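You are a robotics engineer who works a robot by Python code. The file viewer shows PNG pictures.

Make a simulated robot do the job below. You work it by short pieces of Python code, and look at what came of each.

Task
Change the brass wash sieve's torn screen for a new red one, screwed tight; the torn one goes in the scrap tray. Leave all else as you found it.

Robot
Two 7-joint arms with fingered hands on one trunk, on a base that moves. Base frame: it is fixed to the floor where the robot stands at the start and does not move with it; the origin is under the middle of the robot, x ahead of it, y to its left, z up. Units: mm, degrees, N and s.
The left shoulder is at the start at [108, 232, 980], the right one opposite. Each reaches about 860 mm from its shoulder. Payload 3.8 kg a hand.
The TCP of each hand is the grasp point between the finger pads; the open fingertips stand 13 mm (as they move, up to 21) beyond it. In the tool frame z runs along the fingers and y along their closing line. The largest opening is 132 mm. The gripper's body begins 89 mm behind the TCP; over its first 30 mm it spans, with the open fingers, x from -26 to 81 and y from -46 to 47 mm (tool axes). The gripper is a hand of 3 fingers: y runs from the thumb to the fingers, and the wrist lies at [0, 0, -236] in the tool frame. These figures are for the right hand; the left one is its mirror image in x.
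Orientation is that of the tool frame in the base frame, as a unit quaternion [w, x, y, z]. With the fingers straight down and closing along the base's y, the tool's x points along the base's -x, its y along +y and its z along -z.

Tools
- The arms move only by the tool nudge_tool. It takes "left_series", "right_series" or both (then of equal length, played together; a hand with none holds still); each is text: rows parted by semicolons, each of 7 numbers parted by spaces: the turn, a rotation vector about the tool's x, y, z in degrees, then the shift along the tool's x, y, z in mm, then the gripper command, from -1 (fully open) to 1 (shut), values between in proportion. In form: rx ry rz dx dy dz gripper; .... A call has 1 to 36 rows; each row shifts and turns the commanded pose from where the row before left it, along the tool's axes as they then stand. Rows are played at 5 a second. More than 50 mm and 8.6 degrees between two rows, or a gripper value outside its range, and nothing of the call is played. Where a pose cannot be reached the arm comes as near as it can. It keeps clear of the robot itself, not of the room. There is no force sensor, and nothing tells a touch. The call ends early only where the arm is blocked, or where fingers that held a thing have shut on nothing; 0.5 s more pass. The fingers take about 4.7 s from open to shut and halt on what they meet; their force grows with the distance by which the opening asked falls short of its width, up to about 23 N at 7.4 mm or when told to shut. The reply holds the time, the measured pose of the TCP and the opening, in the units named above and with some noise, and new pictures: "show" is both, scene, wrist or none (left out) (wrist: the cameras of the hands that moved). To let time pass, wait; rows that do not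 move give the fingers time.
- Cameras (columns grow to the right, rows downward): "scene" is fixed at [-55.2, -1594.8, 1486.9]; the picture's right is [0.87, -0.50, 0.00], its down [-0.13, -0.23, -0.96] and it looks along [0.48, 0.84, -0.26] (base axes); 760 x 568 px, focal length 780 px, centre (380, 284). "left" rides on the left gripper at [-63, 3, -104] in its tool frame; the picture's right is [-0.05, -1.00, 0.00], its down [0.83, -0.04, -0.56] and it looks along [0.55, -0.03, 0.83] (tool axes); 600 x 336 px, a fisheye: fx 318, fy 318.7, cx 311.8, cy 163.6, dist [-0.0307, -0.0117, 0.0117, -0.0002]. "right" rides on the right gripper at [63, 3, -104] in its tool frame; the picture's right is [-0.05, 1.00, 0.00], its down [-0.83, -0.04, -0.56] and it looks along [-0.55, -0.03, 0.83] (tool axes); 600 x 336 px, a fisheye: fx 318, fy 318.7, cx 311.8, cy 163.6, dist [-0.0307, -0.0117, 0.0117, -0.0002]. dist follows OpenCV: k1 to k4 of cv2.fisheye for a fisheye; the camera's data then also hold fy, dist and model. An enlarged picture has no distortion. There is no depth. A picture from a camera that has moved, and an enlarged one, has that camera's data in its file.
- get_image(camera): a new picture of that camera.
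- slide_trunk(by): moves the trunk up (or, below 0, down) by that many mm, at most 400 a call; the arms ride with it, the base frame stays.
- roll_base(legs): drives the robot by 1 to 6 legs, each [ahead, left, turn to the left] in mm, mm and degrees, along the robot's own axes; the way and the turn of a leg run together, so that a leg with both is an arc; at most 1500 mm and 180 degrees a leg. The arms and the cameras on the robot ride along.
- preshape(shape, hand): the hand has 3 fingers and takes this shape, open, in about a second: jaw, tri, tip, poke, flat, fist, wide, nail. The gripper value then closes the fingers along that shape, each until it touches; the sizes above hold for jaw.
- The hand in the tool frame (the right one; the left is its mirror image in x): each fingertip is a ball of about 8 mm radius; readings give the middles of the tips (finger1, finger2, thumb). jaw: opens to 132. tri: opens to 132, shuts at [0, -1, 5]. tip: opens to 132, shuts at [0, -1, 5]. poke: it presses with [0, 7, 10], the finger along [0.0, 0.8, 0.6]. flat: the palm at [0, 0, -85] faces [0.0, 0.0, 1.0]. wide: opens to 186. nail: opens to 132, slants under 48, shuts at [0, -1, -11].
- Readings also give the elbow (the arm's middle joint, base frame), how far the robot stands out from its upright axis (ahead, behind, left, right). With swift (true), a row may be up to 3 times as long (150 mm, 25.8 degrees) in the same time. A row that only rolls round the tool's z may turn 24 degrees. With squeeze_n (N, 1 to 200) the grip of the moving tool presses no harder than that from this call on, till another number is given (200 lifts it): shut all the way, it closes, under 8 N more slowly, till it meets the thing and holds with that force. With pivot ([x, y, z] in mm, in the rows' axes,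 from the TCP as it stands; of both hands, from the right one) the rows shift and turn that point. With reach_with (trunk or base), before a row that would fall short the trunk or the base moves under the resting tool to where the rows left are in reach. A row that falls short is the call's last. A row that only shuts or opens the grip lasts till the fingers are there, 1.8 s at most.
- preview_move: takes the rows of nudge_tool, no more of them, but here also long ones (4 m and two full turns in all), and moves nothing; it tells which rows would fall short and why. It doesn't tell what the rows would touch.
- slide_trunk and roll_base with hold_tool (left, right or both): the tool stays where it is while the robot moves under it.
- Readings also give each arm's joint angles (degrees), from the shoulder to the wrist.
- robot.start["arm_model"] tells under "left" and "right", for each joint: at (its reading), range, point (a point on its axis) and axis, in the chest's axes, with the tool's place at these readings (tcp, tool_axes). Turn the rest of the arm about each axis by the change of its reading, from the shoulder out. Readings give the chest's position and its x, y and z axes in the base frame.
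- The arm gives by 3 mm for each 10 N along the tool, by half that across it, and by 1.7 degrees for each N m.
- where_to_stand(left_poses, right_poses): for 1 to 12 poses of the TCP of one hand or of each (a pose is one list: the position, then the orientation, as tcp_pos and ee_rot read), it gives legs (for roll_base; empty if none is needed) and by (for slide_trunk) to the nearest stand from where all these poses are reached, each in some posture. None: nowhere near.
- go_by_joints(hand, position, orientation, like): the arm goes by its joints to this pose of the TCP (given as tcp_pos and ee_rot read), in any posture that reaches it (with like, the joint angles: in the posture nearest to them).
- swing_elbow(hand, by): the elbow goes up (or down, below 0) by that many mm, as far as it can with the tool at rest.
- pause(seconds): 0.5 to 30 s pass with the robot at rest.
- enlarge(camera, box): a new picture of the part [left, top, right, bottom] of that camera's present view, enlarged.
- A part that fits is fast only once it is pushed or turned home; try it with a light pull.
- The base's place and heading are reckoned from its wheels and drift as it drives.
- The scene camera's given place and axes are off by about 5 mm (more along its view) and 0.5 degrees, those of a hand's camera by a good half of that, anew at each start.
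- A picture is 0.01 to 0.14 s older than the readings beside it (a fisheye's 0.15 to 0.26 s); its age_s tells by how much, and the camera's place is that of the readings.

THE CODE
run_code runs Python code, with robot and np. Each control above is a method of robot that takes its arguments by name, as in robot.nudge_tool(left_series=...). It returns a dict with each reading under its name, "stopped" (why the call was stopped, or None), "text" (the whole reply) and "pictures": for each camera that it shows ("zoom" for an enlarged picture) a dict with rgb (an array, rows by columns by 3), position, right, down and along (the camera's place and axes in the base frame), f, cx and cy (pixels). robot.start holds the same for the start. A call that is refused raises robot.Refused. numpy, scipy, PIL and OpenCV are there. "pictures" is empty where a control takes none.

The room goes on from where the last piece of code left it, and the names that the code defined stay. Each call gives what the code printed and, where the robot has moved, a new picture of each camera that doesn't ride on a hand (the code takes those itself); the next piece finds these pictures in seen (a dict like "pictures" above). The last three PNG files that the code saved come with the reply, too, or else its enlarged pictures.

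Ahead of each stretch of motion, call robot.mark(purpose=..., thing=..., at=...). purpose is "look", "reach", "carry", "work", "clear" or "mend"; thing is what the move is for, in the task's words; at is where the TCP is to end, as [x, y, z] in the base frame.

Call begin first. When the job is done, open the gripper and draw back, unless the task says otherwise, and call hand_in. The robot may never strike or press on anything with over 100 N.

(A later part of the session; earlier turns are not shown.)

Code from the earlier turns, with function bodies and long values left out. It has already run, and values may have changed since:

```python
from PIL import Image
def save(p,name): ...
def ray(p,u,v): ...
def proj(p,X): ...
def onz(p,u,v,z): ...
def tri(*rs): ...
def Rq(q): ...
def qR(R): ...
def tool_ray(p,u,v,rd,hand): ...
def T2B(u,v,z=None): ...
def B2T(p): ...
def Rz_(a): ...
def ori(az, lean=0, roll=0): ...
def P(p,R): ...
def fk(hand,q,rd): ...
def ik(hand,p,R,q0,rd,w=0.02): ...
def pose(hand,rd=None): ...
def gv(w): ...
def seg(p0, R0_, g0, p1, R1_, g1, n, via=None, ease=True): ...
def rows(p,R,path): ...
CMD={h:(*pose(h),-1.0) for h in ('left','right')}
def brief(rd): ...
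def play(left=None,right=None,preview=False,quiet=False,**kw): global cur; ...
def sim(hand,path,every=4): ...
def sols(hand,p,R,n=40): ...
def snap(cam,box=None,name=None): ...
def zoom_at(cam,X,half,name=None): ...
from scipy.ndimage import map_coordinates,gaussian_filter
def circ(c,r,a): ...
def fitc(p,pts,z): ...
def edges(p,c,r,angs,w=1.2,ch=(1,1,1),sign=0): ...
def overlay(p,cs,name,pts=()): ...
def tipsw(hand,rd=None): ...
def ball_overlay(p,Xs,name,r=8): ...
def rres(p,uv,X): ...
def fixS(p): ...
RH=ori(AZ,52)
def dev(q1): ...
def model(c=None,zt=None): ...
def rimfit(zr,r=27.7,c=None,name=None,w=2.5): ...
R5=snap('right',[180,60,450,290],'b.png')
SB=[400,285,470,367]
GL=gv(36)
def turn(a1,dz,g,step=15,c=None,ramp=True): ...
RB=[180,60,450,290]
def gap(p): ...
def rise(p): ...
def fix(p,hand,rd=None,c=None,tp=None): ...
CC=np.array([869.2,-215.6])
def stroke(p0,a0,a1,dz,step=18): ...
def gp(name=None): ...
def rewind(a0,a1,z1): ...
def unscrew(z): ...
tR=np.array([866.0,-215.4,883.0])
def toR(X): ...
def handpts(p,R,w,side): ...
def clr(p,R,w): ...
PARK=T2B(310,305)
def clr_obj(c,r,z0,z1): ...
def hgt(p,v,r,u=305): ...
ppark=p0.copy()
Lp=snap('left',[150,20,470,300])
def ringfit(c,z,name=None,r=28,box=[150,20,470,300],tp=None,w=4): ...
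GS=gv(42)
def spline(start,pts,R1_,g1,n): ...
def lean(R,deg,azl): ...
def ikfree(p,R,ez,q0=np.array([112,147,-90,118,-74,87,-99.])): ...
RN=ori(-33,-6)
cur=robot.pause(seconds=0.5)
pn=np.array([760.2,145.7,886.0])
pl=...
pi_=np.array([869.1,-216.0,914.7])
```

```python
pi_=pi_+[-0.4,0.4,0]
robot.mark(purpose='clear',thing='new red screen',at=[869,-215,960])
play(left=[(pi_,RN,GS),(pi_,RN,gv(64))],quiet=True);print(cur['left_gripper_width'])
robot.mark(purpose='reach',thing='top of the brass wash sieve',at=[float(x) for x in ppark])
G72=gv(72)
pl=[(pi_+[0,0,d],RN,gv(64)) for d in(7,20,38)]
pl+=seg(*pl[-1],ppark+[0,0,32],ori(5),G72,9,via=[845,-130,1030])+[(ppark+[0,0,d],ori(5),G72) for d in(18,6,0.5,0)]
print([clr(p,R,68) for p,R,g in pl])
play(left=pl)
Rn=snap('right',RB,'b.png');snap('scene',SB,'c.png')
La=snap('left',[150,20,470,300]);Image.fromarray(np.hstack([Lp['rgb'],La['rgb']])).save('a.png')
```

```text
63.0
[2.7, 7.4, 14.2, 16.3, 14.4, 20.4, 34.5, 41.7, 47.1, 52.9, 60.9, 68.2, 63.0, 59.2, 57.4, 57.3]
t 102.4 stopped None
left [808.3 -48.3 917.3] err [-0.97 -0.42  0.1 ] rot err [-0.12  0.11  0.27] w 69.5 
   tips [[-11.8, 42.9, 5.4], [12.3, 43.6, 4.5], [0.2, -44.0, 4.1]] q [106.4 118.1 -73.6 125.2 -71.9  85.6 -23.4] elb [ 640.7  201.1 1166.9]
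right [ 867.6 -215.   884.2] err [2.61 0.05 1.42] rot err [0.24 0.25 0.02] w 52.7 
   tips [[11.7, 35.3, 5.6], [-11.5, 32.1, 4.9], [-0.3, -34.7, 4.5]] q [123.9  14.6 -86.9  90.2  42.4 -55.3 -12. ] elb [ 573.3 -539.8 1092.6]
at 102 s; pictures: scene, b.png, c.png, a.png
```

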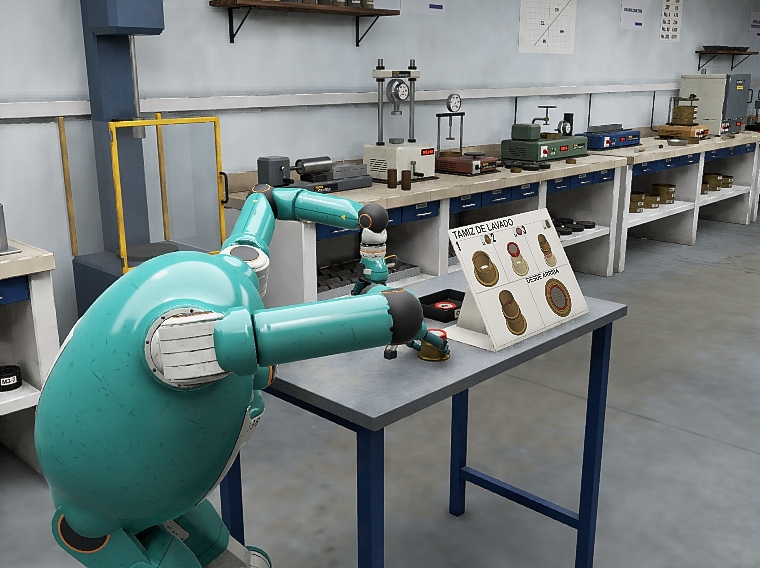

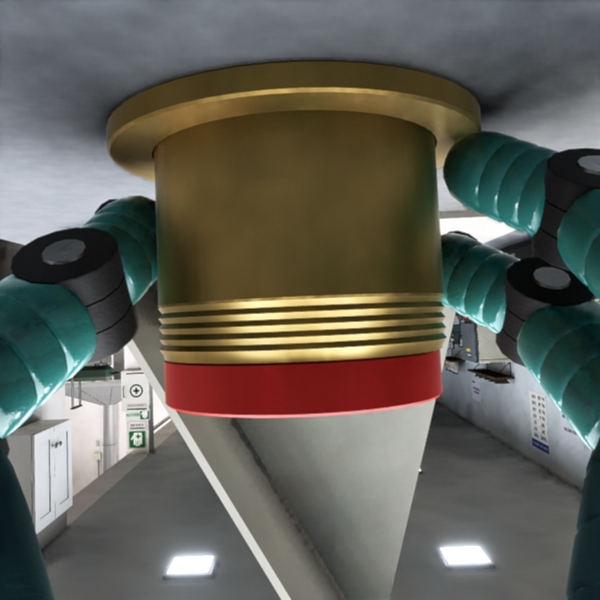

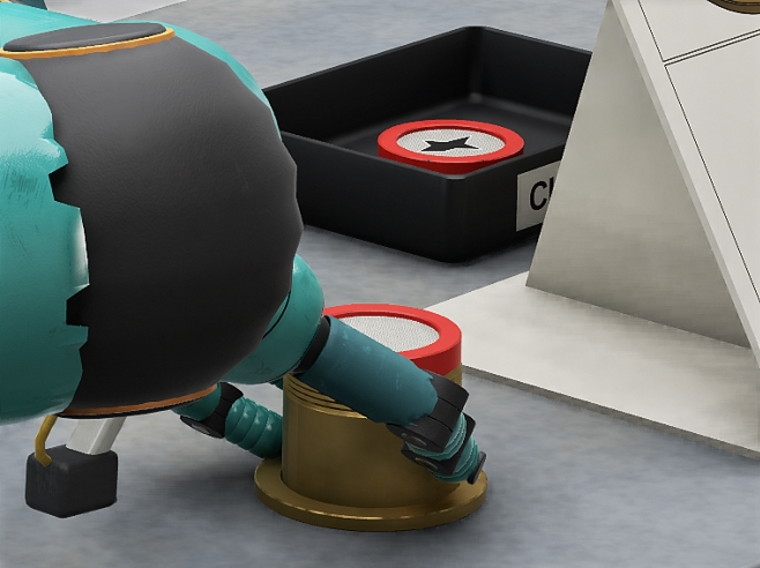

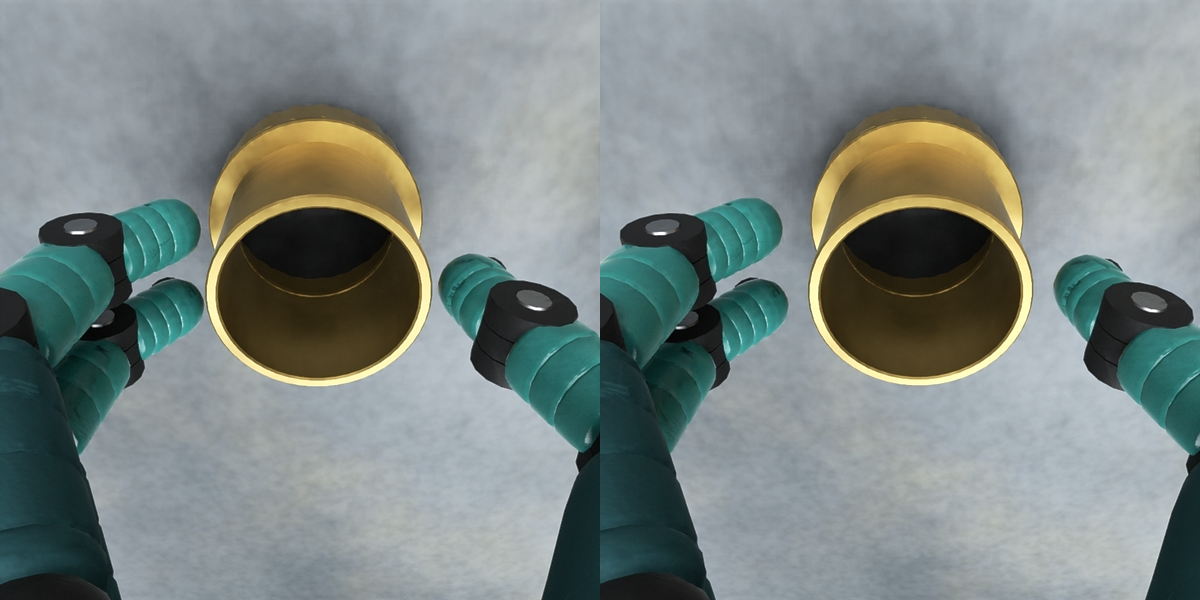

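```python
robot.mark(purpose='reach',thing='top of the brass wash sieve',at=[float(x) for x in ppark])
play(left=[(ppark,ori(5),GL)],squeeze_n=200,quiet=True);print(cur['left_gripper_width'])
pa=np.array([869.9,-215.4,978.])
robot.mark(purpose='carry',thing='top of the brass wash sieve',at=[869.9,-215.4,960])
pl=[(ppark+[0,0,d],ori(5),GL) for d in(4,14)]
pl+=seg(*pl[-1],pa+[0,0,23],ori(80),GL,13,via=np.r_[0.2*CC+0.8*PARK,1072])+[(pa+[0,0,d],ori(80),GL) for d in(13,5,0.5,0)]
print([clr_obj(p,33.3,p[2]-59,p[2]-39) for p,R,g in pl])
play(left=pl)
Ra=snap('right',RB,'b.png');snap('scene',SB,'c.png');snap('left',[150,20,470,300],'a.png');
```

```text
46.9
[88.6, 87.9, 82.2, 75.7, 68.3, 59.4, 51.4, 44.5, 38.8, 32.6, 25.8, 19.9, 16.9, 18.7, 24.2, 19.3, 14.7, 12.2, 11.9]
t 107.6 stopped None
left [ 870.7 -215.   976.6] err [ 0.8  0.4 -1.4] rot err [-0.18 -0.15 -0.14] w 47.0 
   tips [[-12.0, 31.0, 5.0], [11.3, 32.4, 5.7], [0.3, -32.2, 3.8]] q [118.1  83.5 -70.  101.1 -74.1  99.7  65.4] elb [ 767.8   60.4 1156.2]
right [ 867.6 -214.9  884.2] err [2.61 0.15 1.42] rot err [0.24 0.2  0.03] w 52.7 
   tips [[11.7, 35.3, 5.6], [-11.5, 32.1, 4.9], [-0.3, -34.7, 4.5]] q [123.8  14.6 -87.   90.2  42.3 -55.3 -11.9] elb [ 573.3 -539.8 1092.6]
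at 108 s; pictures: scene, b.png, c.png, a.png
```

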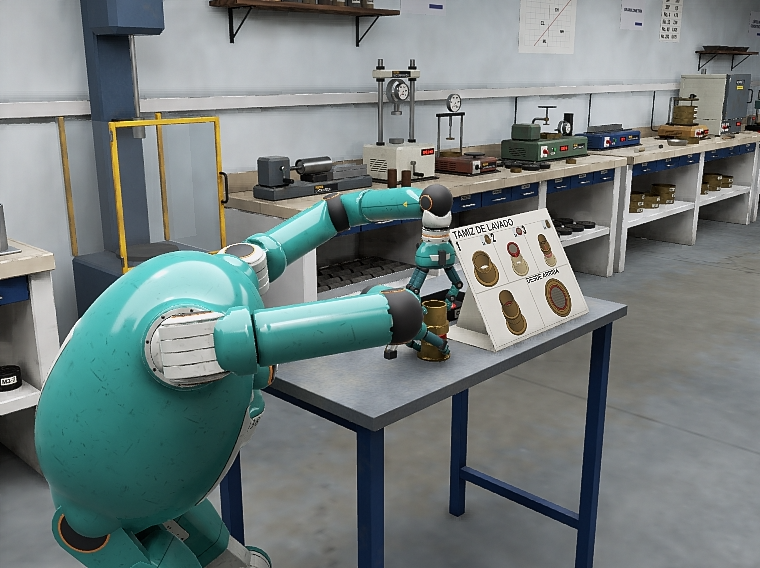

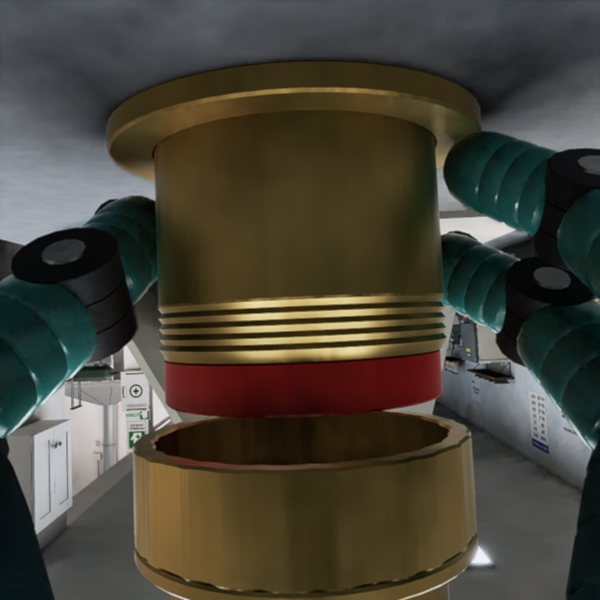

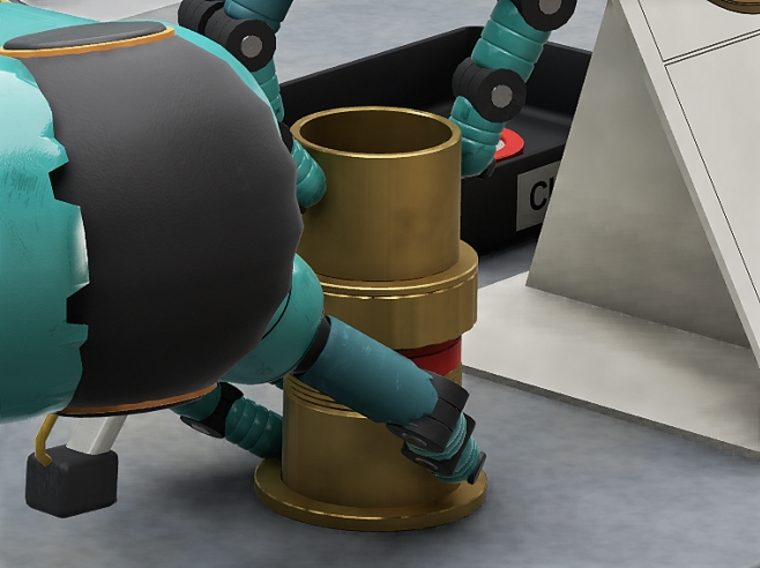

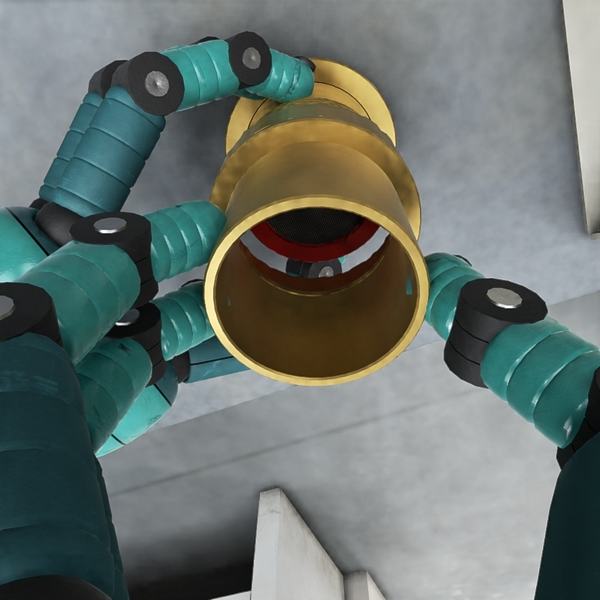

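```python
CC=np.array([870.3,-214.8])
play(left=[(np.r_[CC,z],ori(80),GL) for z in(975,971,967,963.5,961,959.5,959.5)])
print(gp('b.png'));snap('scene',SB,'c.png');snap('left',[150,20,470,300],'a.png');
```

```text
t 109.1 stopped None
left [ 871.  -214.   958.5] err [ 0.7  0.8 -1. ] rot err [-0.18 -0.15 -0.14] w 47.0 
   tips [[-12.0, 31.0, 5.0], [11.3, 32.4, 5.7], [0.3, -32.2, 3.8]] q [116.   84.  -70.4 102.4 -75.1  97.5  65.3] elb [ 770.4   60.5 1148.3]
right [ 867.7 -215.   884.2] err [2.71 0.05 1.42] rot err [0.24 0.25 0.02] w 52.7 
   tips [[12.2, 36.6, 4.3], [-11.5, 32.1, 4.9], [-0.3, -34.7, 4.5]] q [123.8  14.6 -87.   90.2  42.3 -55.3 -11.9] elb [ 573.3 -539.8 1092.6]
393.3
at 109 s; pictures: scene, b.png, c.png, a.png
```

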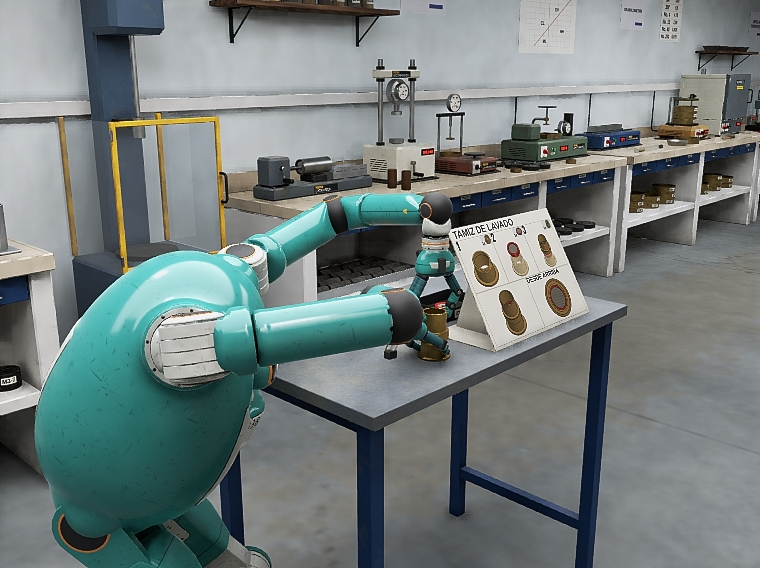

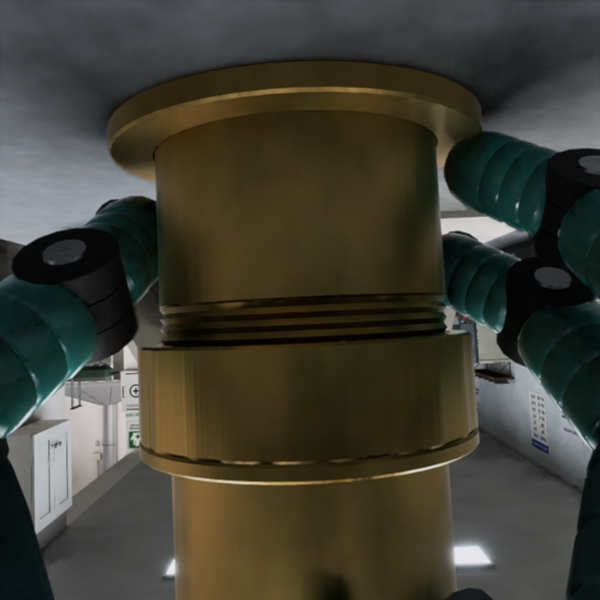

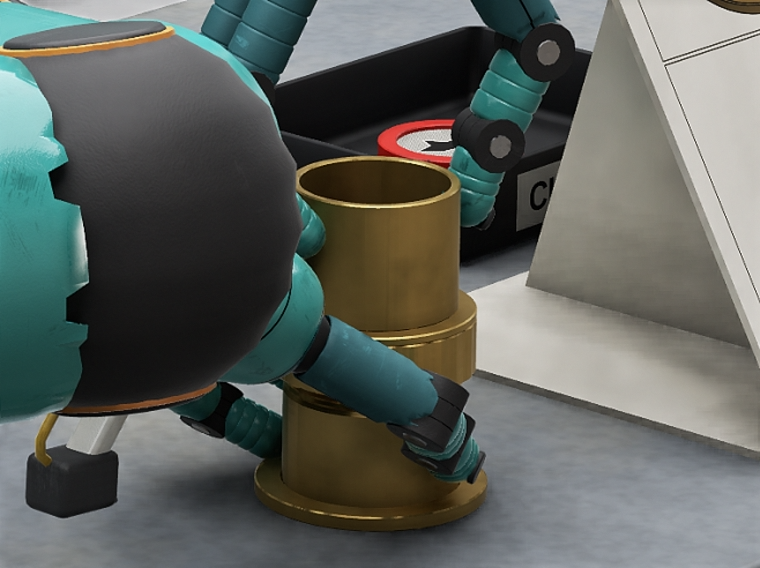

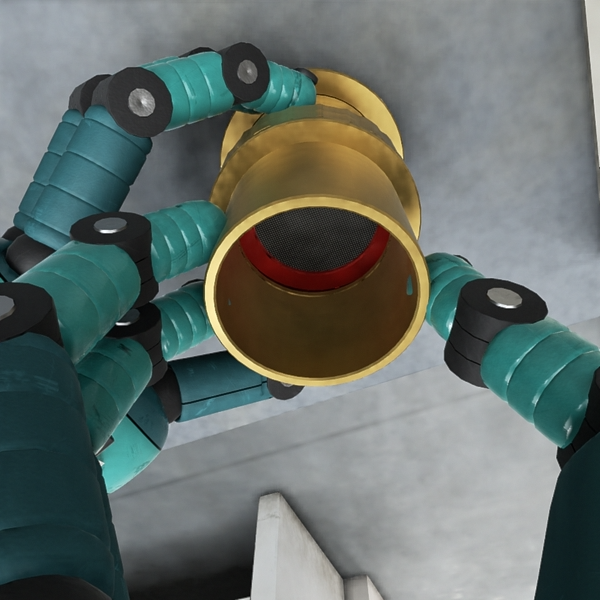

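```python
robot.mark(purpose='work',thing='screw the top of the brass wash sieve tight',at=[870,-215,954])
CC=np.array([870.0,-215.3])
def stroke2(a0,a1,dz,step=18):
    p0=CMD['left'][0];p1=np.r_[CC,p0[2]+dz];n=int(np.ceil(abs(a1-a0)/step));return [(p0+(p1-p0)*i/n,ori(a0+(a1-a0)*i/n),GL) for i in range(1,n+1)]
play(left=stroke2(80,-154,-1.5,15))
print(gp('b.png'));snap('scene',SB,'c.png');snap('left',[150,20,470,300],'a.png');
```

```text
t 112.7 stopped None
left [ 869.9 -213.8  957.9] err [-0.1  1.5 -0.1] rot err [-0.03  0.11  0.13] w 46.7 
   tips [[-12.0, 31.0, 5.0], [12.5, 31.1, 4.8], [0.3, -32.2, 3.8]] q [ 108.5   82.2  -59.8  102.1  -77.4  101.9 -167.4] elb [ 772.2   62.2 1126.1]
right [ 866.1 -215.6  882.9] err [ 1.11 -0.55  0.12] rot err [ 0.23  0.25 -0.24] w 52.7 
   tips [[12.2, 36.6, 4.3], [-11.5, 32.1, 4.9], [-0.3, -34.7, 4.5]] q [124.   14.6 -86.9  90.1  42.4 -55.4 -11.9] elb [ 573.  -539.3 1090.3]
384.1
at 113 s; pictures: scene, b.png, c.png, a.png
```

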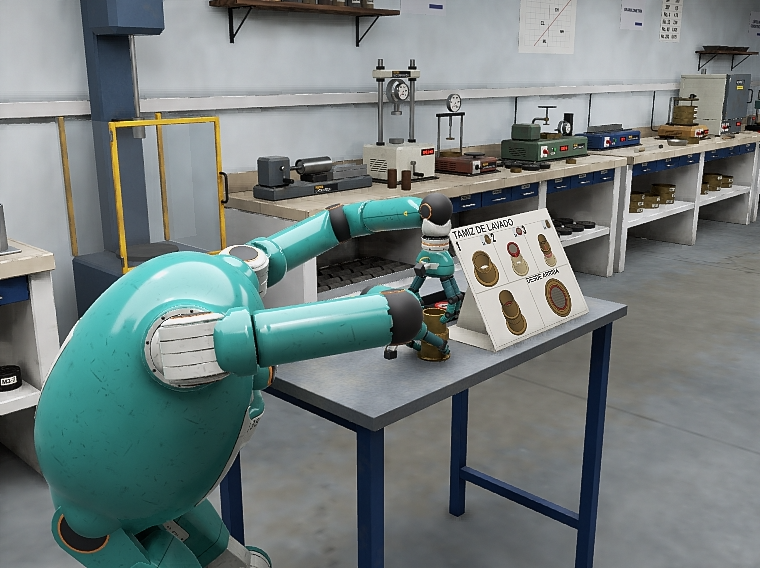

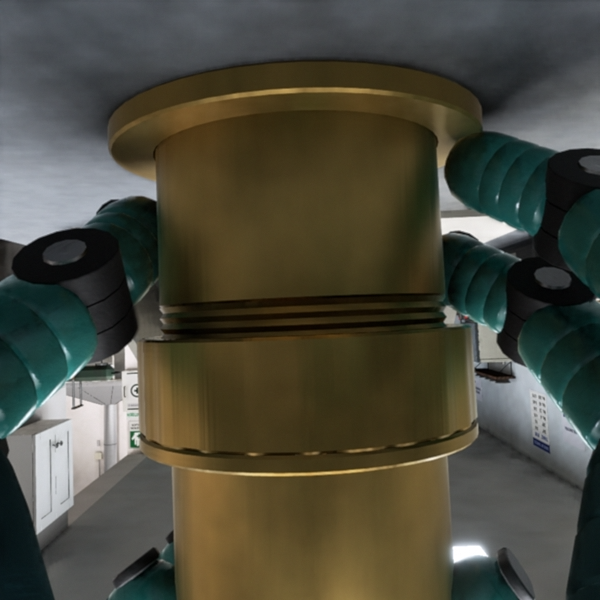

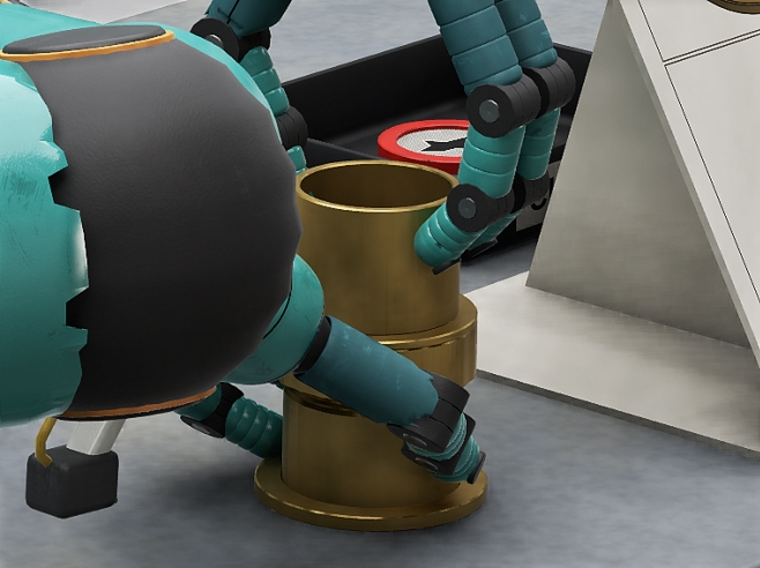

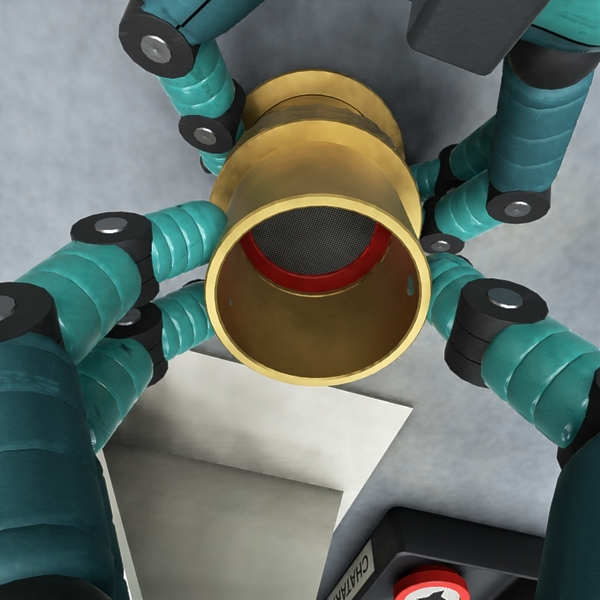

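```python
last=384.1
for z in(958.6,957.3,956.0):
    play(left=rewind(-154,80,z),quiet=True)
    if cur['stopped']: break
    g0=gp();play(left=stroke2(80,-154,-1.4),quiet=True);g1=gp('b.png');print(g0,g1,pose('left')[0],cur['left_gripper_width'],cur['right_gripper_width'])
    if cur['stopped'] or not 7<last-g1<11: break
    last=g1
brief(cur);snap('scene',SB,'c.png');snap('left',[150,20,470,300],'a.png');
```

```text
384.3 375.2 [ 870.1 -214.6  956.3] 47.0 52.7
375.4 366.3 [ 870.3 -214.8  954.6] 46.5 52.7
366.4 357.9 [ 870.3 -215.1  953.9] 47.0 52.7
t 135.9 stopped None
left [ 870.3 -215.1  953.9] err [ 0.3  0.2 -0.7] rot err [-0.06 -0.25 -0.12] w 47.0 
   tips [[-12.2, 32.5, 4.9], [12.4, 30.6, 5.4], [0.3, -32.2, 3.8]] q [ 107.8   82.3  -60.1  102.5  -77.9  101.  -167.6] elb [ 773.6   63.9 1126.6]
right [ 866.4 -215.5  882.8] err [ 1.41 -0.45  0.02] rot err [ 0.25  0.15 -0.24] w 52.7 
   tips [[12.2, 36.6, 4.3], [-11.5, 32.1, 4.9], [-0.3, -34.7, 4.5]] q [123.8  14.6 -87.   90.1  42.2 -55.3 -11.8] elb [ 572.2 -537.8 1091. ]
at 136 s; pictures: scene, b.png, c.png, a.png
```

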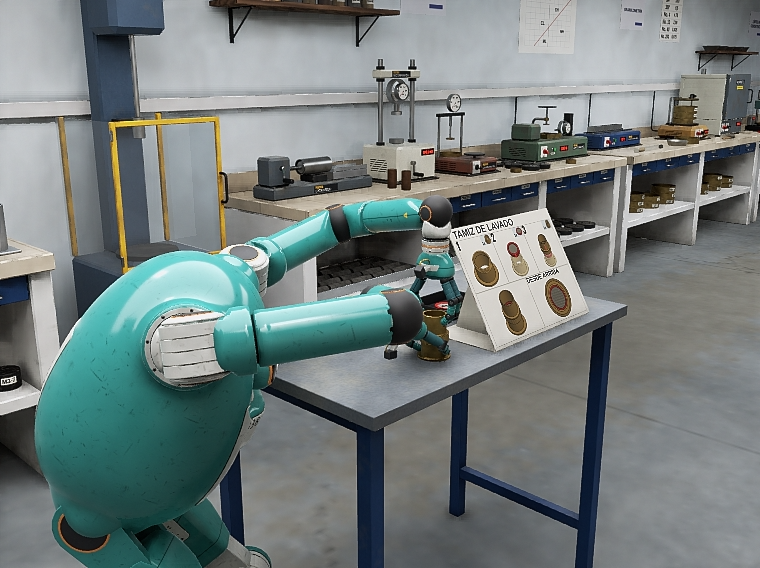

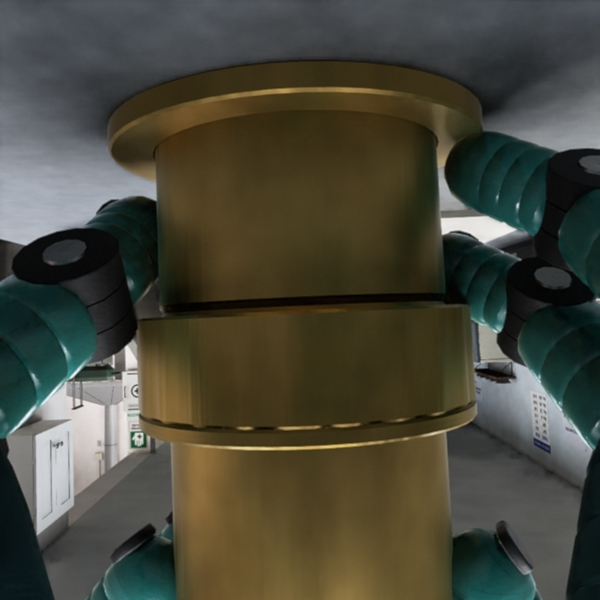

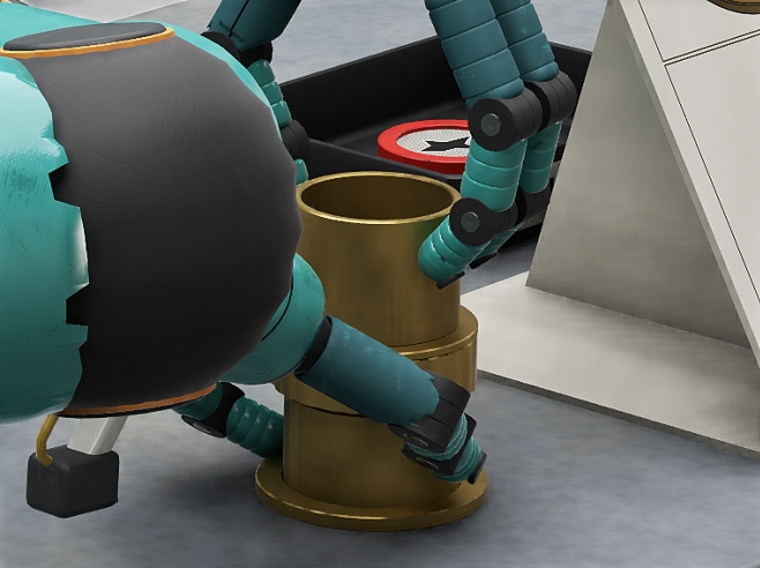

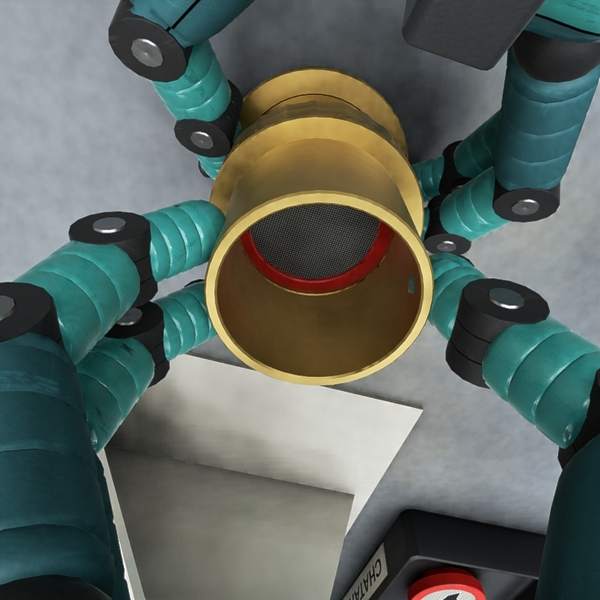

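```python
def unwrap(p,r,z0,z1):
    q=fix(p,'right',tp=(tR,RH));A=np.arange(197-55,197+55.1,0.5);Z=np.arange(z0,z1,0.25);im=np.log(p['rgb'].astype(float).sum(2)+10)
    o=np.array([map_coordinates(im,proj(q,circ(np.r_[CC,z],r,A))[:,::-1].T,order=1) for z in Z])
    o=gaussian_filter(o,(3,3))-gaussian_filter(o,(16,16));o-=o.mean(0);o-=o.mean(1)[:,None];return o
def spin(p0,p1,r,z0,z1,m=40):
    a,b=unwrap(p0,r,z0,z1),unwrap(p1,r,z0,z1);n=a.shape[1];best=[]
    for k in range(-2*m,2*m+1):
        x,y=(a[:,:n-k],b[:,k:]) if k>=0 else (a[:,-k:],b[:,:n+k]);best.append(((x*y).sum()/np.sqrt((x*x).sum()*(y*y).sum()),k/2))
    c,k=max(best);return k,round(float(c),2)
def spins(p0,p1): return dict(base=spin(p0,p1,28.7,868,893),top=spin(p0,p1,27.7,920,940),collar=spin(p0,p1,33,899,911))
print('base since start',spin(R5,snap('right',RB),28.7,868,893))
play(left=rewind(-154,60,954.8),quiet=True)
Ra0=snap('right',RB)
play(left=stroke2(60,-70,-0.8,13))
Ra1=snap('right',RB,'b.png');print(gp(),spins(Ra0,Ra1)['base'])
```

```text
base since start (-0.5, 0.96)
t 142.7 stopped None
left [ 870.3 -214.1  953.4] err [ 0.3  1.2 -0.6] rot err [0.16 0.03 0.11] w 46.6 
   tips [[-11.6, 30.2, 5.3], [12.4, 30.6, 5.4], [0.3, -32.2, 3.8]] q [111.2  82.9 -64.7 102.5 -76.8  99.4 -83.7] elb [ 773.6   66.5 1136.6]
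right [ 866.4 -215.5  882.8] err [ 1.41 -0.45  0.02] rot err [ 0.3   0.16 -0.34] w 52.7 
   tips [[12.2, 36.6, 4.3], [-11.5, 32.1, 4.9], [-0.3, -34.7, 4.5]] q [123.9  14.6 -86.9  90.   42.4 -55.4 -11.8] elb [ 570.3 -537.7 1089.4]
352.9 (0.0, 0.94)
at 143 s; pictures: scene, b.png
```

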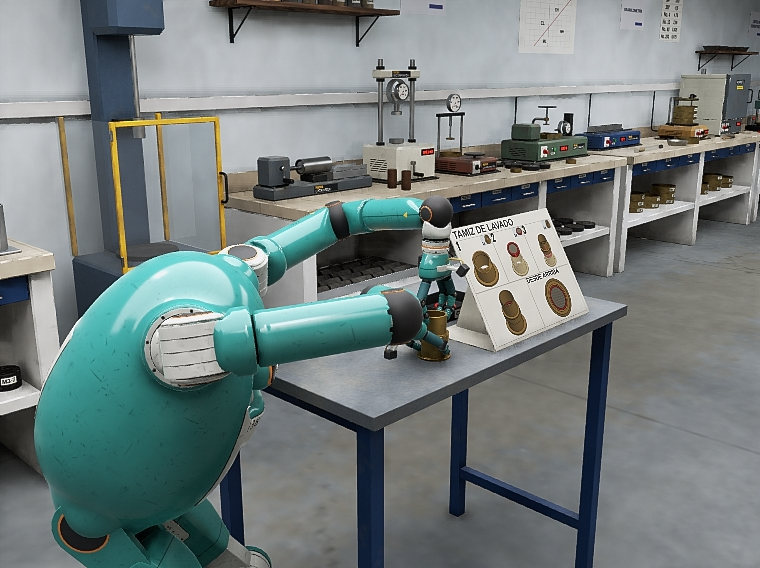

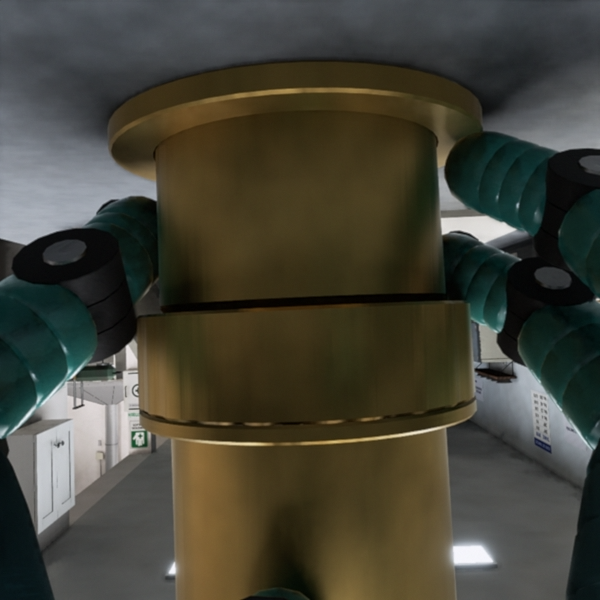

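```python
def spins(p0,p1): return dict(base=spin(p0,p1,28.7,868,893),top=spin(p0,p1,27.7,920,933),collar=spin(p0,p1,33,899,911))
play(left=stroke2(-70,-94,-0.1,4)+[(np.r_[CC,CMD['left'][0][2]-0.1],ori(-94),GL)])
Ra2=snap('right',RB,'b.png');print(gp(),spins(Ra1,Ra2))
```

```text
t 144.2 stopped None
left [ 870.4 -213.7  953.4] err [ 0.4  1.6 -0.5] rot err [ 0.17  0.16 -0.13] w 46.6 
   tips [[-11.6, 30.2, 5.3], [12.4, 30.6, 5.4], [0.3, -32.2, 3.8]] q [ 109.6   82.6  -62.5  102.5  -77.3  100.2 -107.5] elb [ 775.    60.1 1129.8]
right [ 866.4 -215.5  882.8] err [ 1.41 -0.45  0.02] rot err [ 0.3   0.16 -0.34] w 52.7 
   tips [[12.2, 36.6, 4.3], [-11.5, 32.1, 4.9], [-0.3, -34.7, 4.5]] q [123.9  14.6 -86.9  90.   42.4 -55.4 -11.9] elb [ 570.3 -537.7 1089.4]
352.2 {'base': (0.0, 0.97), 'top': (-21.5, 0.67), 'collar': (0.5, 0.88)}
at 144 s; pictures: scene, b.png
```

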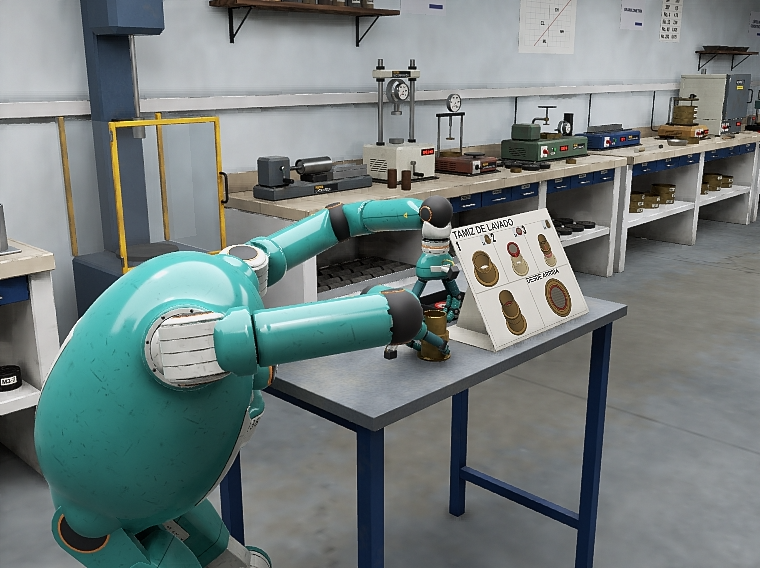

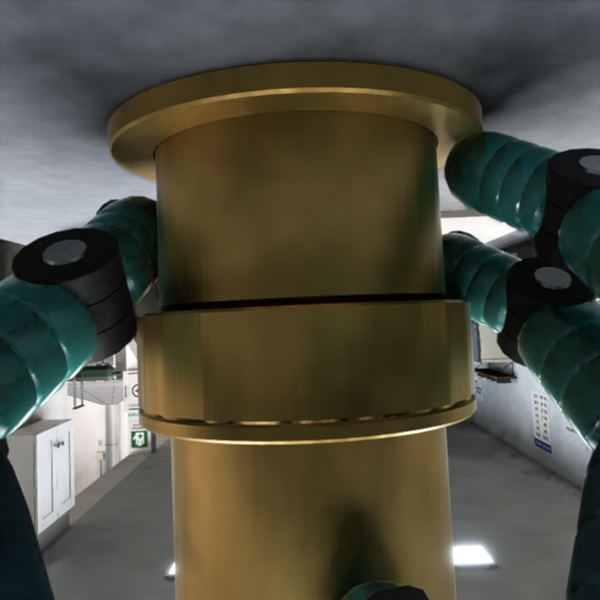

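```python
def mesh_angle(name=None):
    L=fix(snap('left',[270,95,350,160],name),'left',tp=pose('left'));R=pose('left')[1]
    c=np.r_[CC,913.]+R[:,0]*11;g=np.arange(-7,7,0.05);X,Y=np.meshgrid(g,g)
    uv=proj(L,c+np.stack([X.ravel(),Y.ravel(),0*X.ravel()],1));im=map_coordinates(L['rgb'].astype(float).sum(2),uv[:,::-1].T,order=1).reshape(X.shape)
    im=(im-gaussian_filter(im,20))*np.exp(-(X**2+Y**2)/18);F=np.abs(np.fft.fftshift(np.fft.fft2(im,(2048,2048))))
    f=np.fft.fftshift(np.fft.fftfreq(2048,0.05));FX,FY=np.meshgrid(f,f);F[np.hypot(FX,FY)<0.6]=0;k=np.unravel_index(F.argmax(),F.shape)
    return round(float(np.degrees(np.arctan2(FY[k],FX[k]))%90),1),round(float(np.hypot(FX[k],FY[k])),2)
KB=[250,160,380,240]
m0=mesh_angle();K0=snap('right',KB)
play(left=stroke2(-94,-108,0,3.5)+[(np.r_[CC,CMD['left'][0][2]],ori(-108),GL)])
m1=mesh_angle('a.png');K1=snap('right',KB);Ra3=snap('right',RB,'b.png');print(m0,m1,gp(),spins(Ra2,Ra3))
Image.fromarray(np.hstack([K0['rgb'],K1['rgb']])).save('c.png')
```

```text
t 145.2 stopped None
left [ 870.5 -214.3  952.3] err [ 0.5  1.  -1.6] rot err [0.03 0.16 0.34] w 46.6 
   tips [[-11.6, 30.2, 5.3], [12.4, 30.6, 5.4], [0.3, -32.2, 3.8]] q [ 108.7   82.4  -61.2  102.4  -77.4  100.7 -121.2] elb [ 772.9   62.6 1128.6]
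right [ 866.4 -215.5  882.9] err [ 1.41 -0.45  0.12] rot err [ 0.23  0.25 -0.49] w 52.7 
   tips [[12.2, 36.6, 4.3], [-11.5, 32.1, 4.9], [-0.3, -34.7, 4.5]] q [123.9  14.6 -86.9  90.1  42.3 -55.5 -11.8] elb [ 570.3 -537.7 1089.4]
(12.1, 1.35) (11.2, 1.35) 351.7 {'base': (0.0, 0.99), 'top': (-12.5, 0.49), 'collar': (-0.5, 0.93)}
at 145 s; pictures: scene, a.png, b.png, c.png
```

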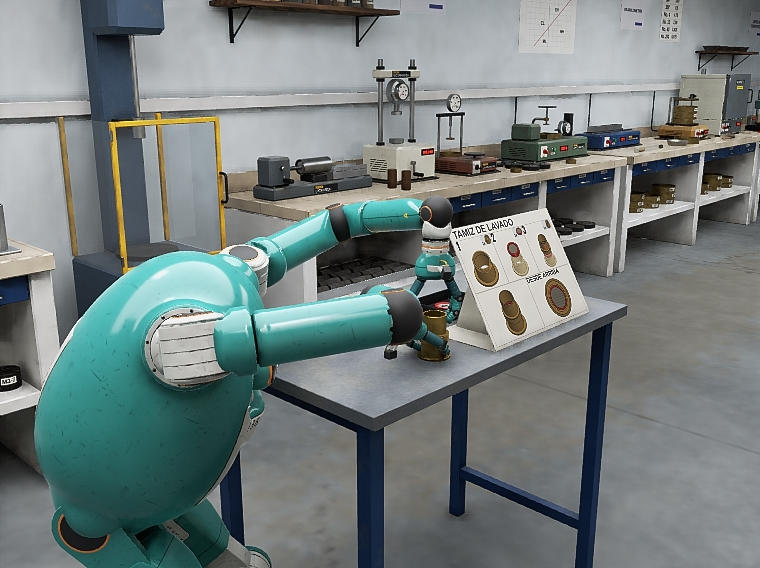

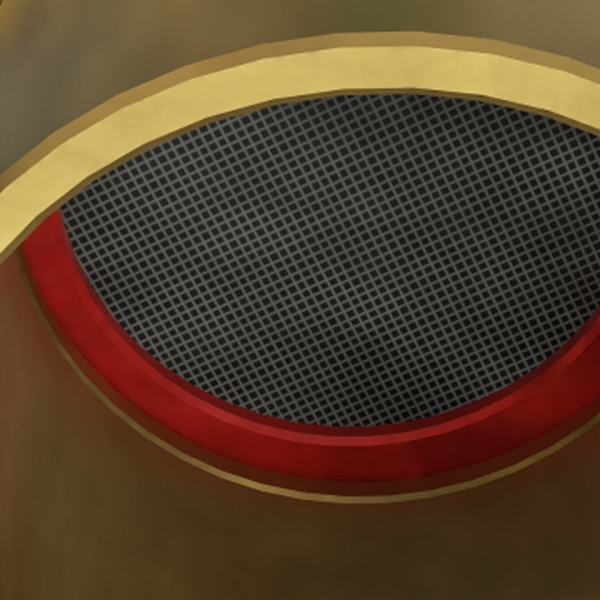

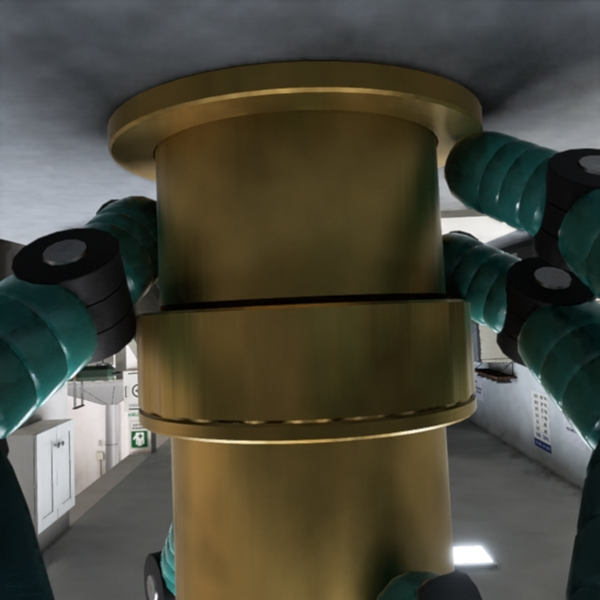

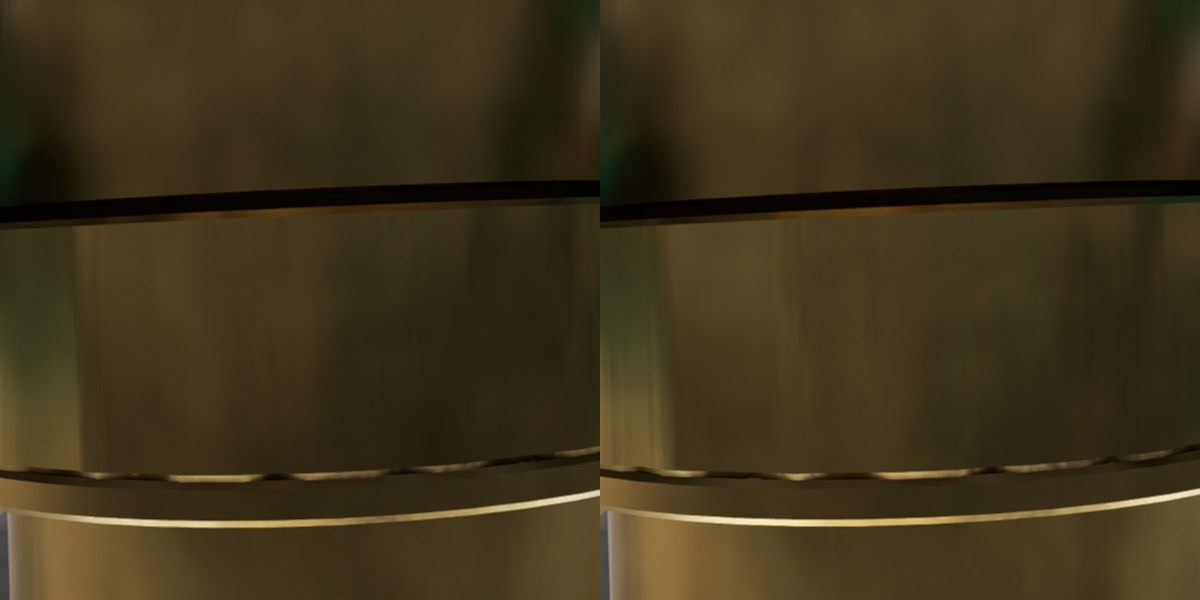

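```python
play(left=stroke2(-108,-118,0,2.5)+[(np.r_[CC,CMD['left'][0][2]],ori(-118),GL)])
m2=mesh_angle();K2=snap('right',KB);Ra4=snap('right',RB,'b.png');print(m1,m2,gp(),spins(Ra3,Ra4))
Image.fromarray(np.vstack([np.clip(k['rgb'][330:560].astype(int)*2,0,255).astype(np.uint8) for k in(K0,K1,K2)])).save('c.png')
```

```text
t 146.4 stopped None
left [ 870.7 -213.8  952.2] err [ 0.7  1.5 -1.7] rot err [0.2  0.12 0.52] w 46.6 
   tips [[-11.6, 30.2, 5.3], [12.4, 30.6, 5.4], [0.3, -32.2, 3.8]] q [ 109.5   82.6  -62.4  102.4  -77.3  100.4 -131.1] elb [ 776.8   61.3 1132.6]
right [ 866.6 -215.3  882.9] err [ 1.61 -0.25  0.12] rot err [ 0.36  0.06 -0.71] w 52.7 
   tips [[12.2, 36.6, 4.3], [-12.1, 33.1, 5.1], [-0.3, -34.7, 4.5]] q [124.   14.3 -86.8  90.   42.2 -55.9 -11.4] elb [ 571.7 -541.9 1092.7]
(11.2, 1.35) (11.2, 1.35) 352.1 {'base': (0.0, 0.99), 'top': (-1.5, 0.71), 'collar': (1.5, 0.87)}
at 146 s; pictures: scene, b.png, c.png
```

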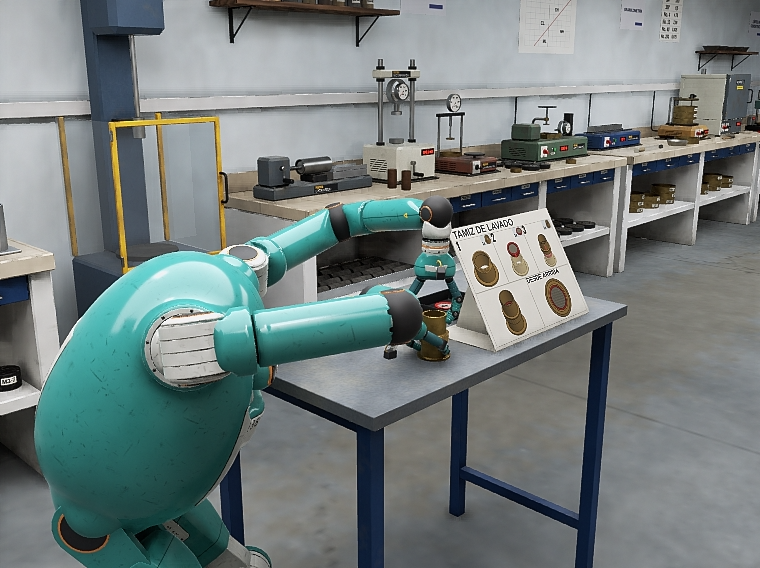

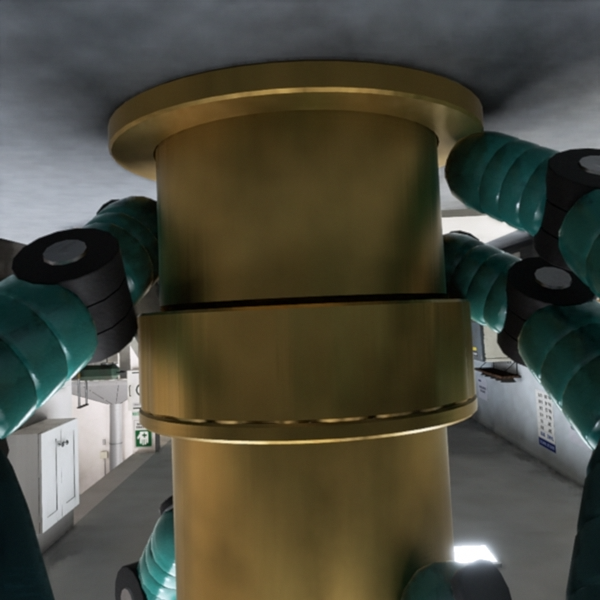

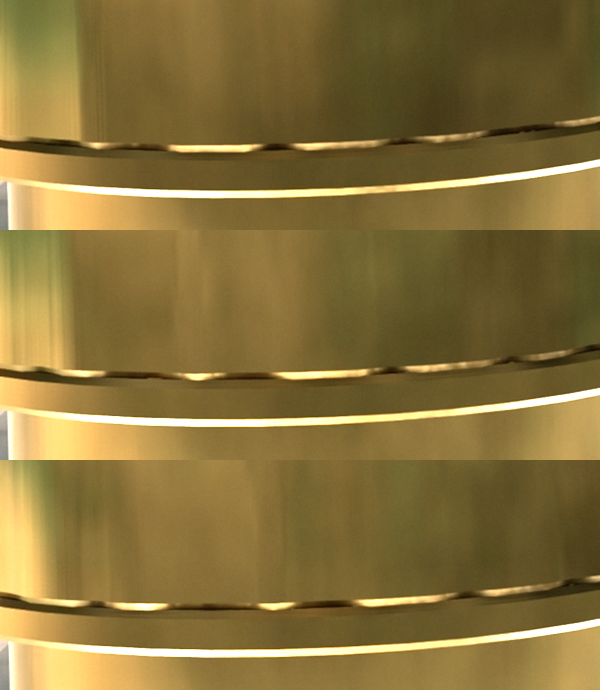

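```python
play(left=stroke2(-118,-128,0,2.5)+[(np.r_[CC,CMD['left'][0][2]],ori(-128),GL)])
m3=mesh_angle();K3=snap('right',KB);Ra5=snap('right',RB,'b.png');print(m2,m3,gp(),spins(Ra4,Ra5))
Image.fromarray(np.vstack([np.clip(k['rgb'][330:560].astype(int)*2,0,255).astype(np.uint8) for k in(K1,K2,K3)])).save('c.png')
```

```text
t 147.4 stopped None
left [ 870.6 -213.9  952.2] err [ 0.6  1.4 -1.7] rot err [0.31 0.15 1.49] w 46.7 
   tips [[-11.6, 30.2, 5.3], [12.4, 30.6, 5.4], [0.3, -32.2, 3.8]] q [ 108.9   82.4  -61.5  102.4  -77.5  100.8 -140.1] elb [ 775.8   61.5 1130.7]
right [ 866.6 -215.6  882.8] err [ 1.61 -0.55  0.02] rot err [ 0.41  0.07 -1.06] w 53.0 
   tips [[12.2, 36.6, 4.3], [-12.1, 33.1, 5.1], [-0.3, -34.7, 4.5]] q [123.9  14.2 -86.8  90.   42.  -56.3 -10.9] elb [ 575.6 -539.  1093.2]
(11.2, 1.35) (9.6, 1.35) 352.5 {'base': (-1.5, 0.98), 'top': (-0.5, 0.85), 'collar': (-3.5, 0.82)}
at 147 s; pictures: scene, b.png, c.png
```

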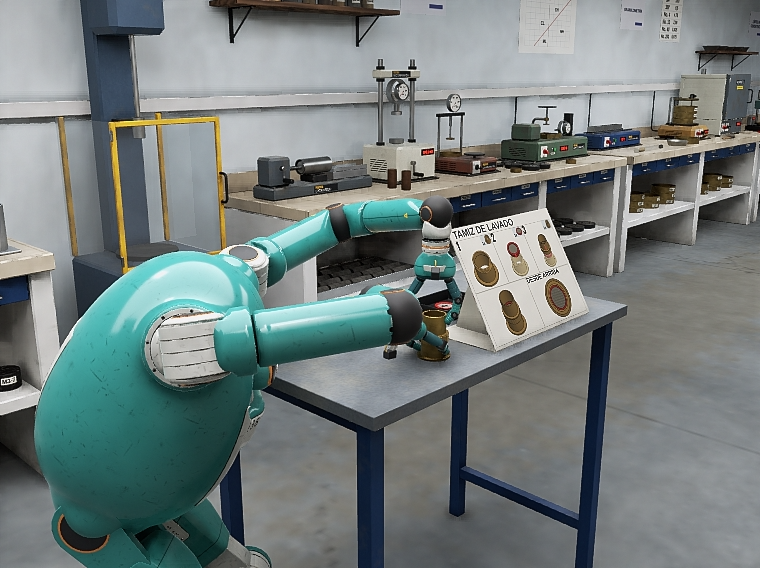

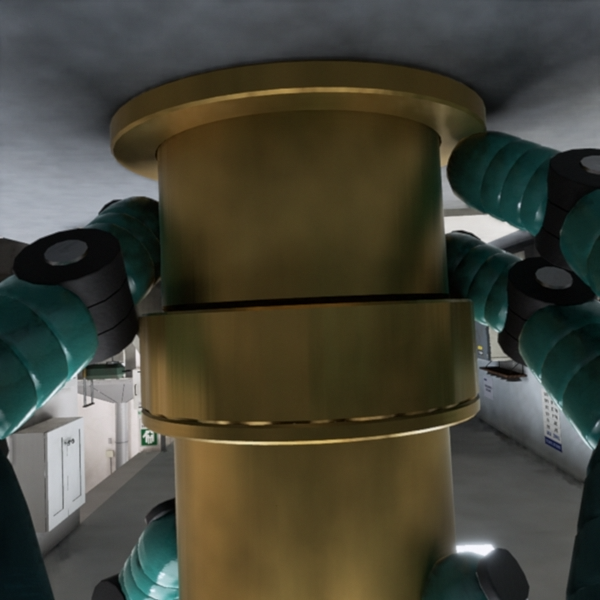

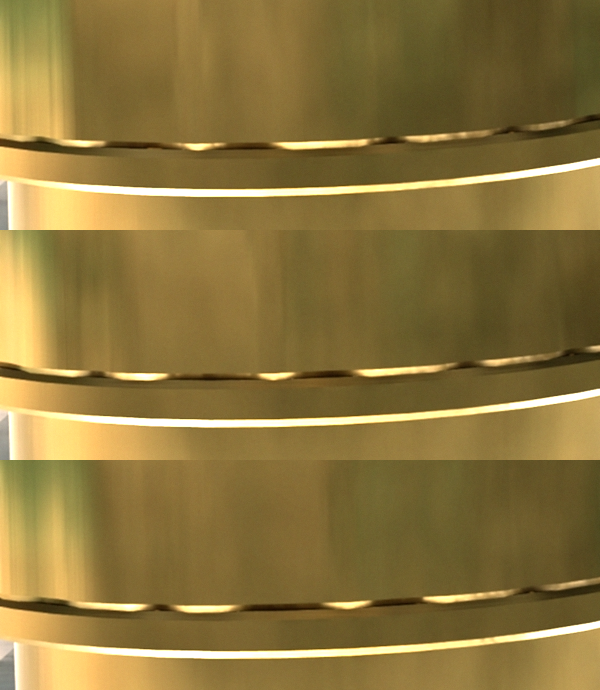

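```python
play(left=stroke2(-128,-136,0,2.7)+[(np.r_[CC,CMD['left'][0][2]],ori(-136),GL)])
m4=mesh_angle();K4=snap('right',KB);Ra6=snap('right',RB,'b.png');print(m3,m4,gp(),spins(Ra5,Ra6))
Image.fromarray(np.vstack([np.clip(k['rgb'][330:560].astype(int)*2,0,255).astype(np.uint8) for k in(K2,K3,K4)])).save('c.png')
```

```text
t 148.3 stopped None
left [ 869.6 -215.1  952.7] err [-0.4  0.2 -1.2] rot err [ 0.15 -0.06  1.65] w 46.7 
   tips [[-11.6, 30.2, 5.3], [12.4, 30.6, 5.4], [0.3, -32.2, 3.8]] q [ 108.4   82.3  -60.8  102.4  -77.8  101.  -147.8] elb [ 775.    62.5 1127.7]
right [ 865.8 -216.5  884.2] err [ 0.81 -1.45  1.42] rot err [ 0.38  0.22 -1.58] w 52.9 
   tips [[12.2, 36.6, 4.3], [-12.4, 33.2, 5.9], [-0.8, -33.7, 3.8]] q [124.   14.3 -86.8  90.1  42.2 -56.7 -10.7] elb [ 575.6 -539.  1093.2]
(9.6, 1.35) (5.4, 1.34) 347.6 {'base': (0.5, 0.86), 'top': (-6.0, 0.71), 'collar': (-2.0, 0.84)}
at 148 s; pictures: scene, b.png, c.png
```

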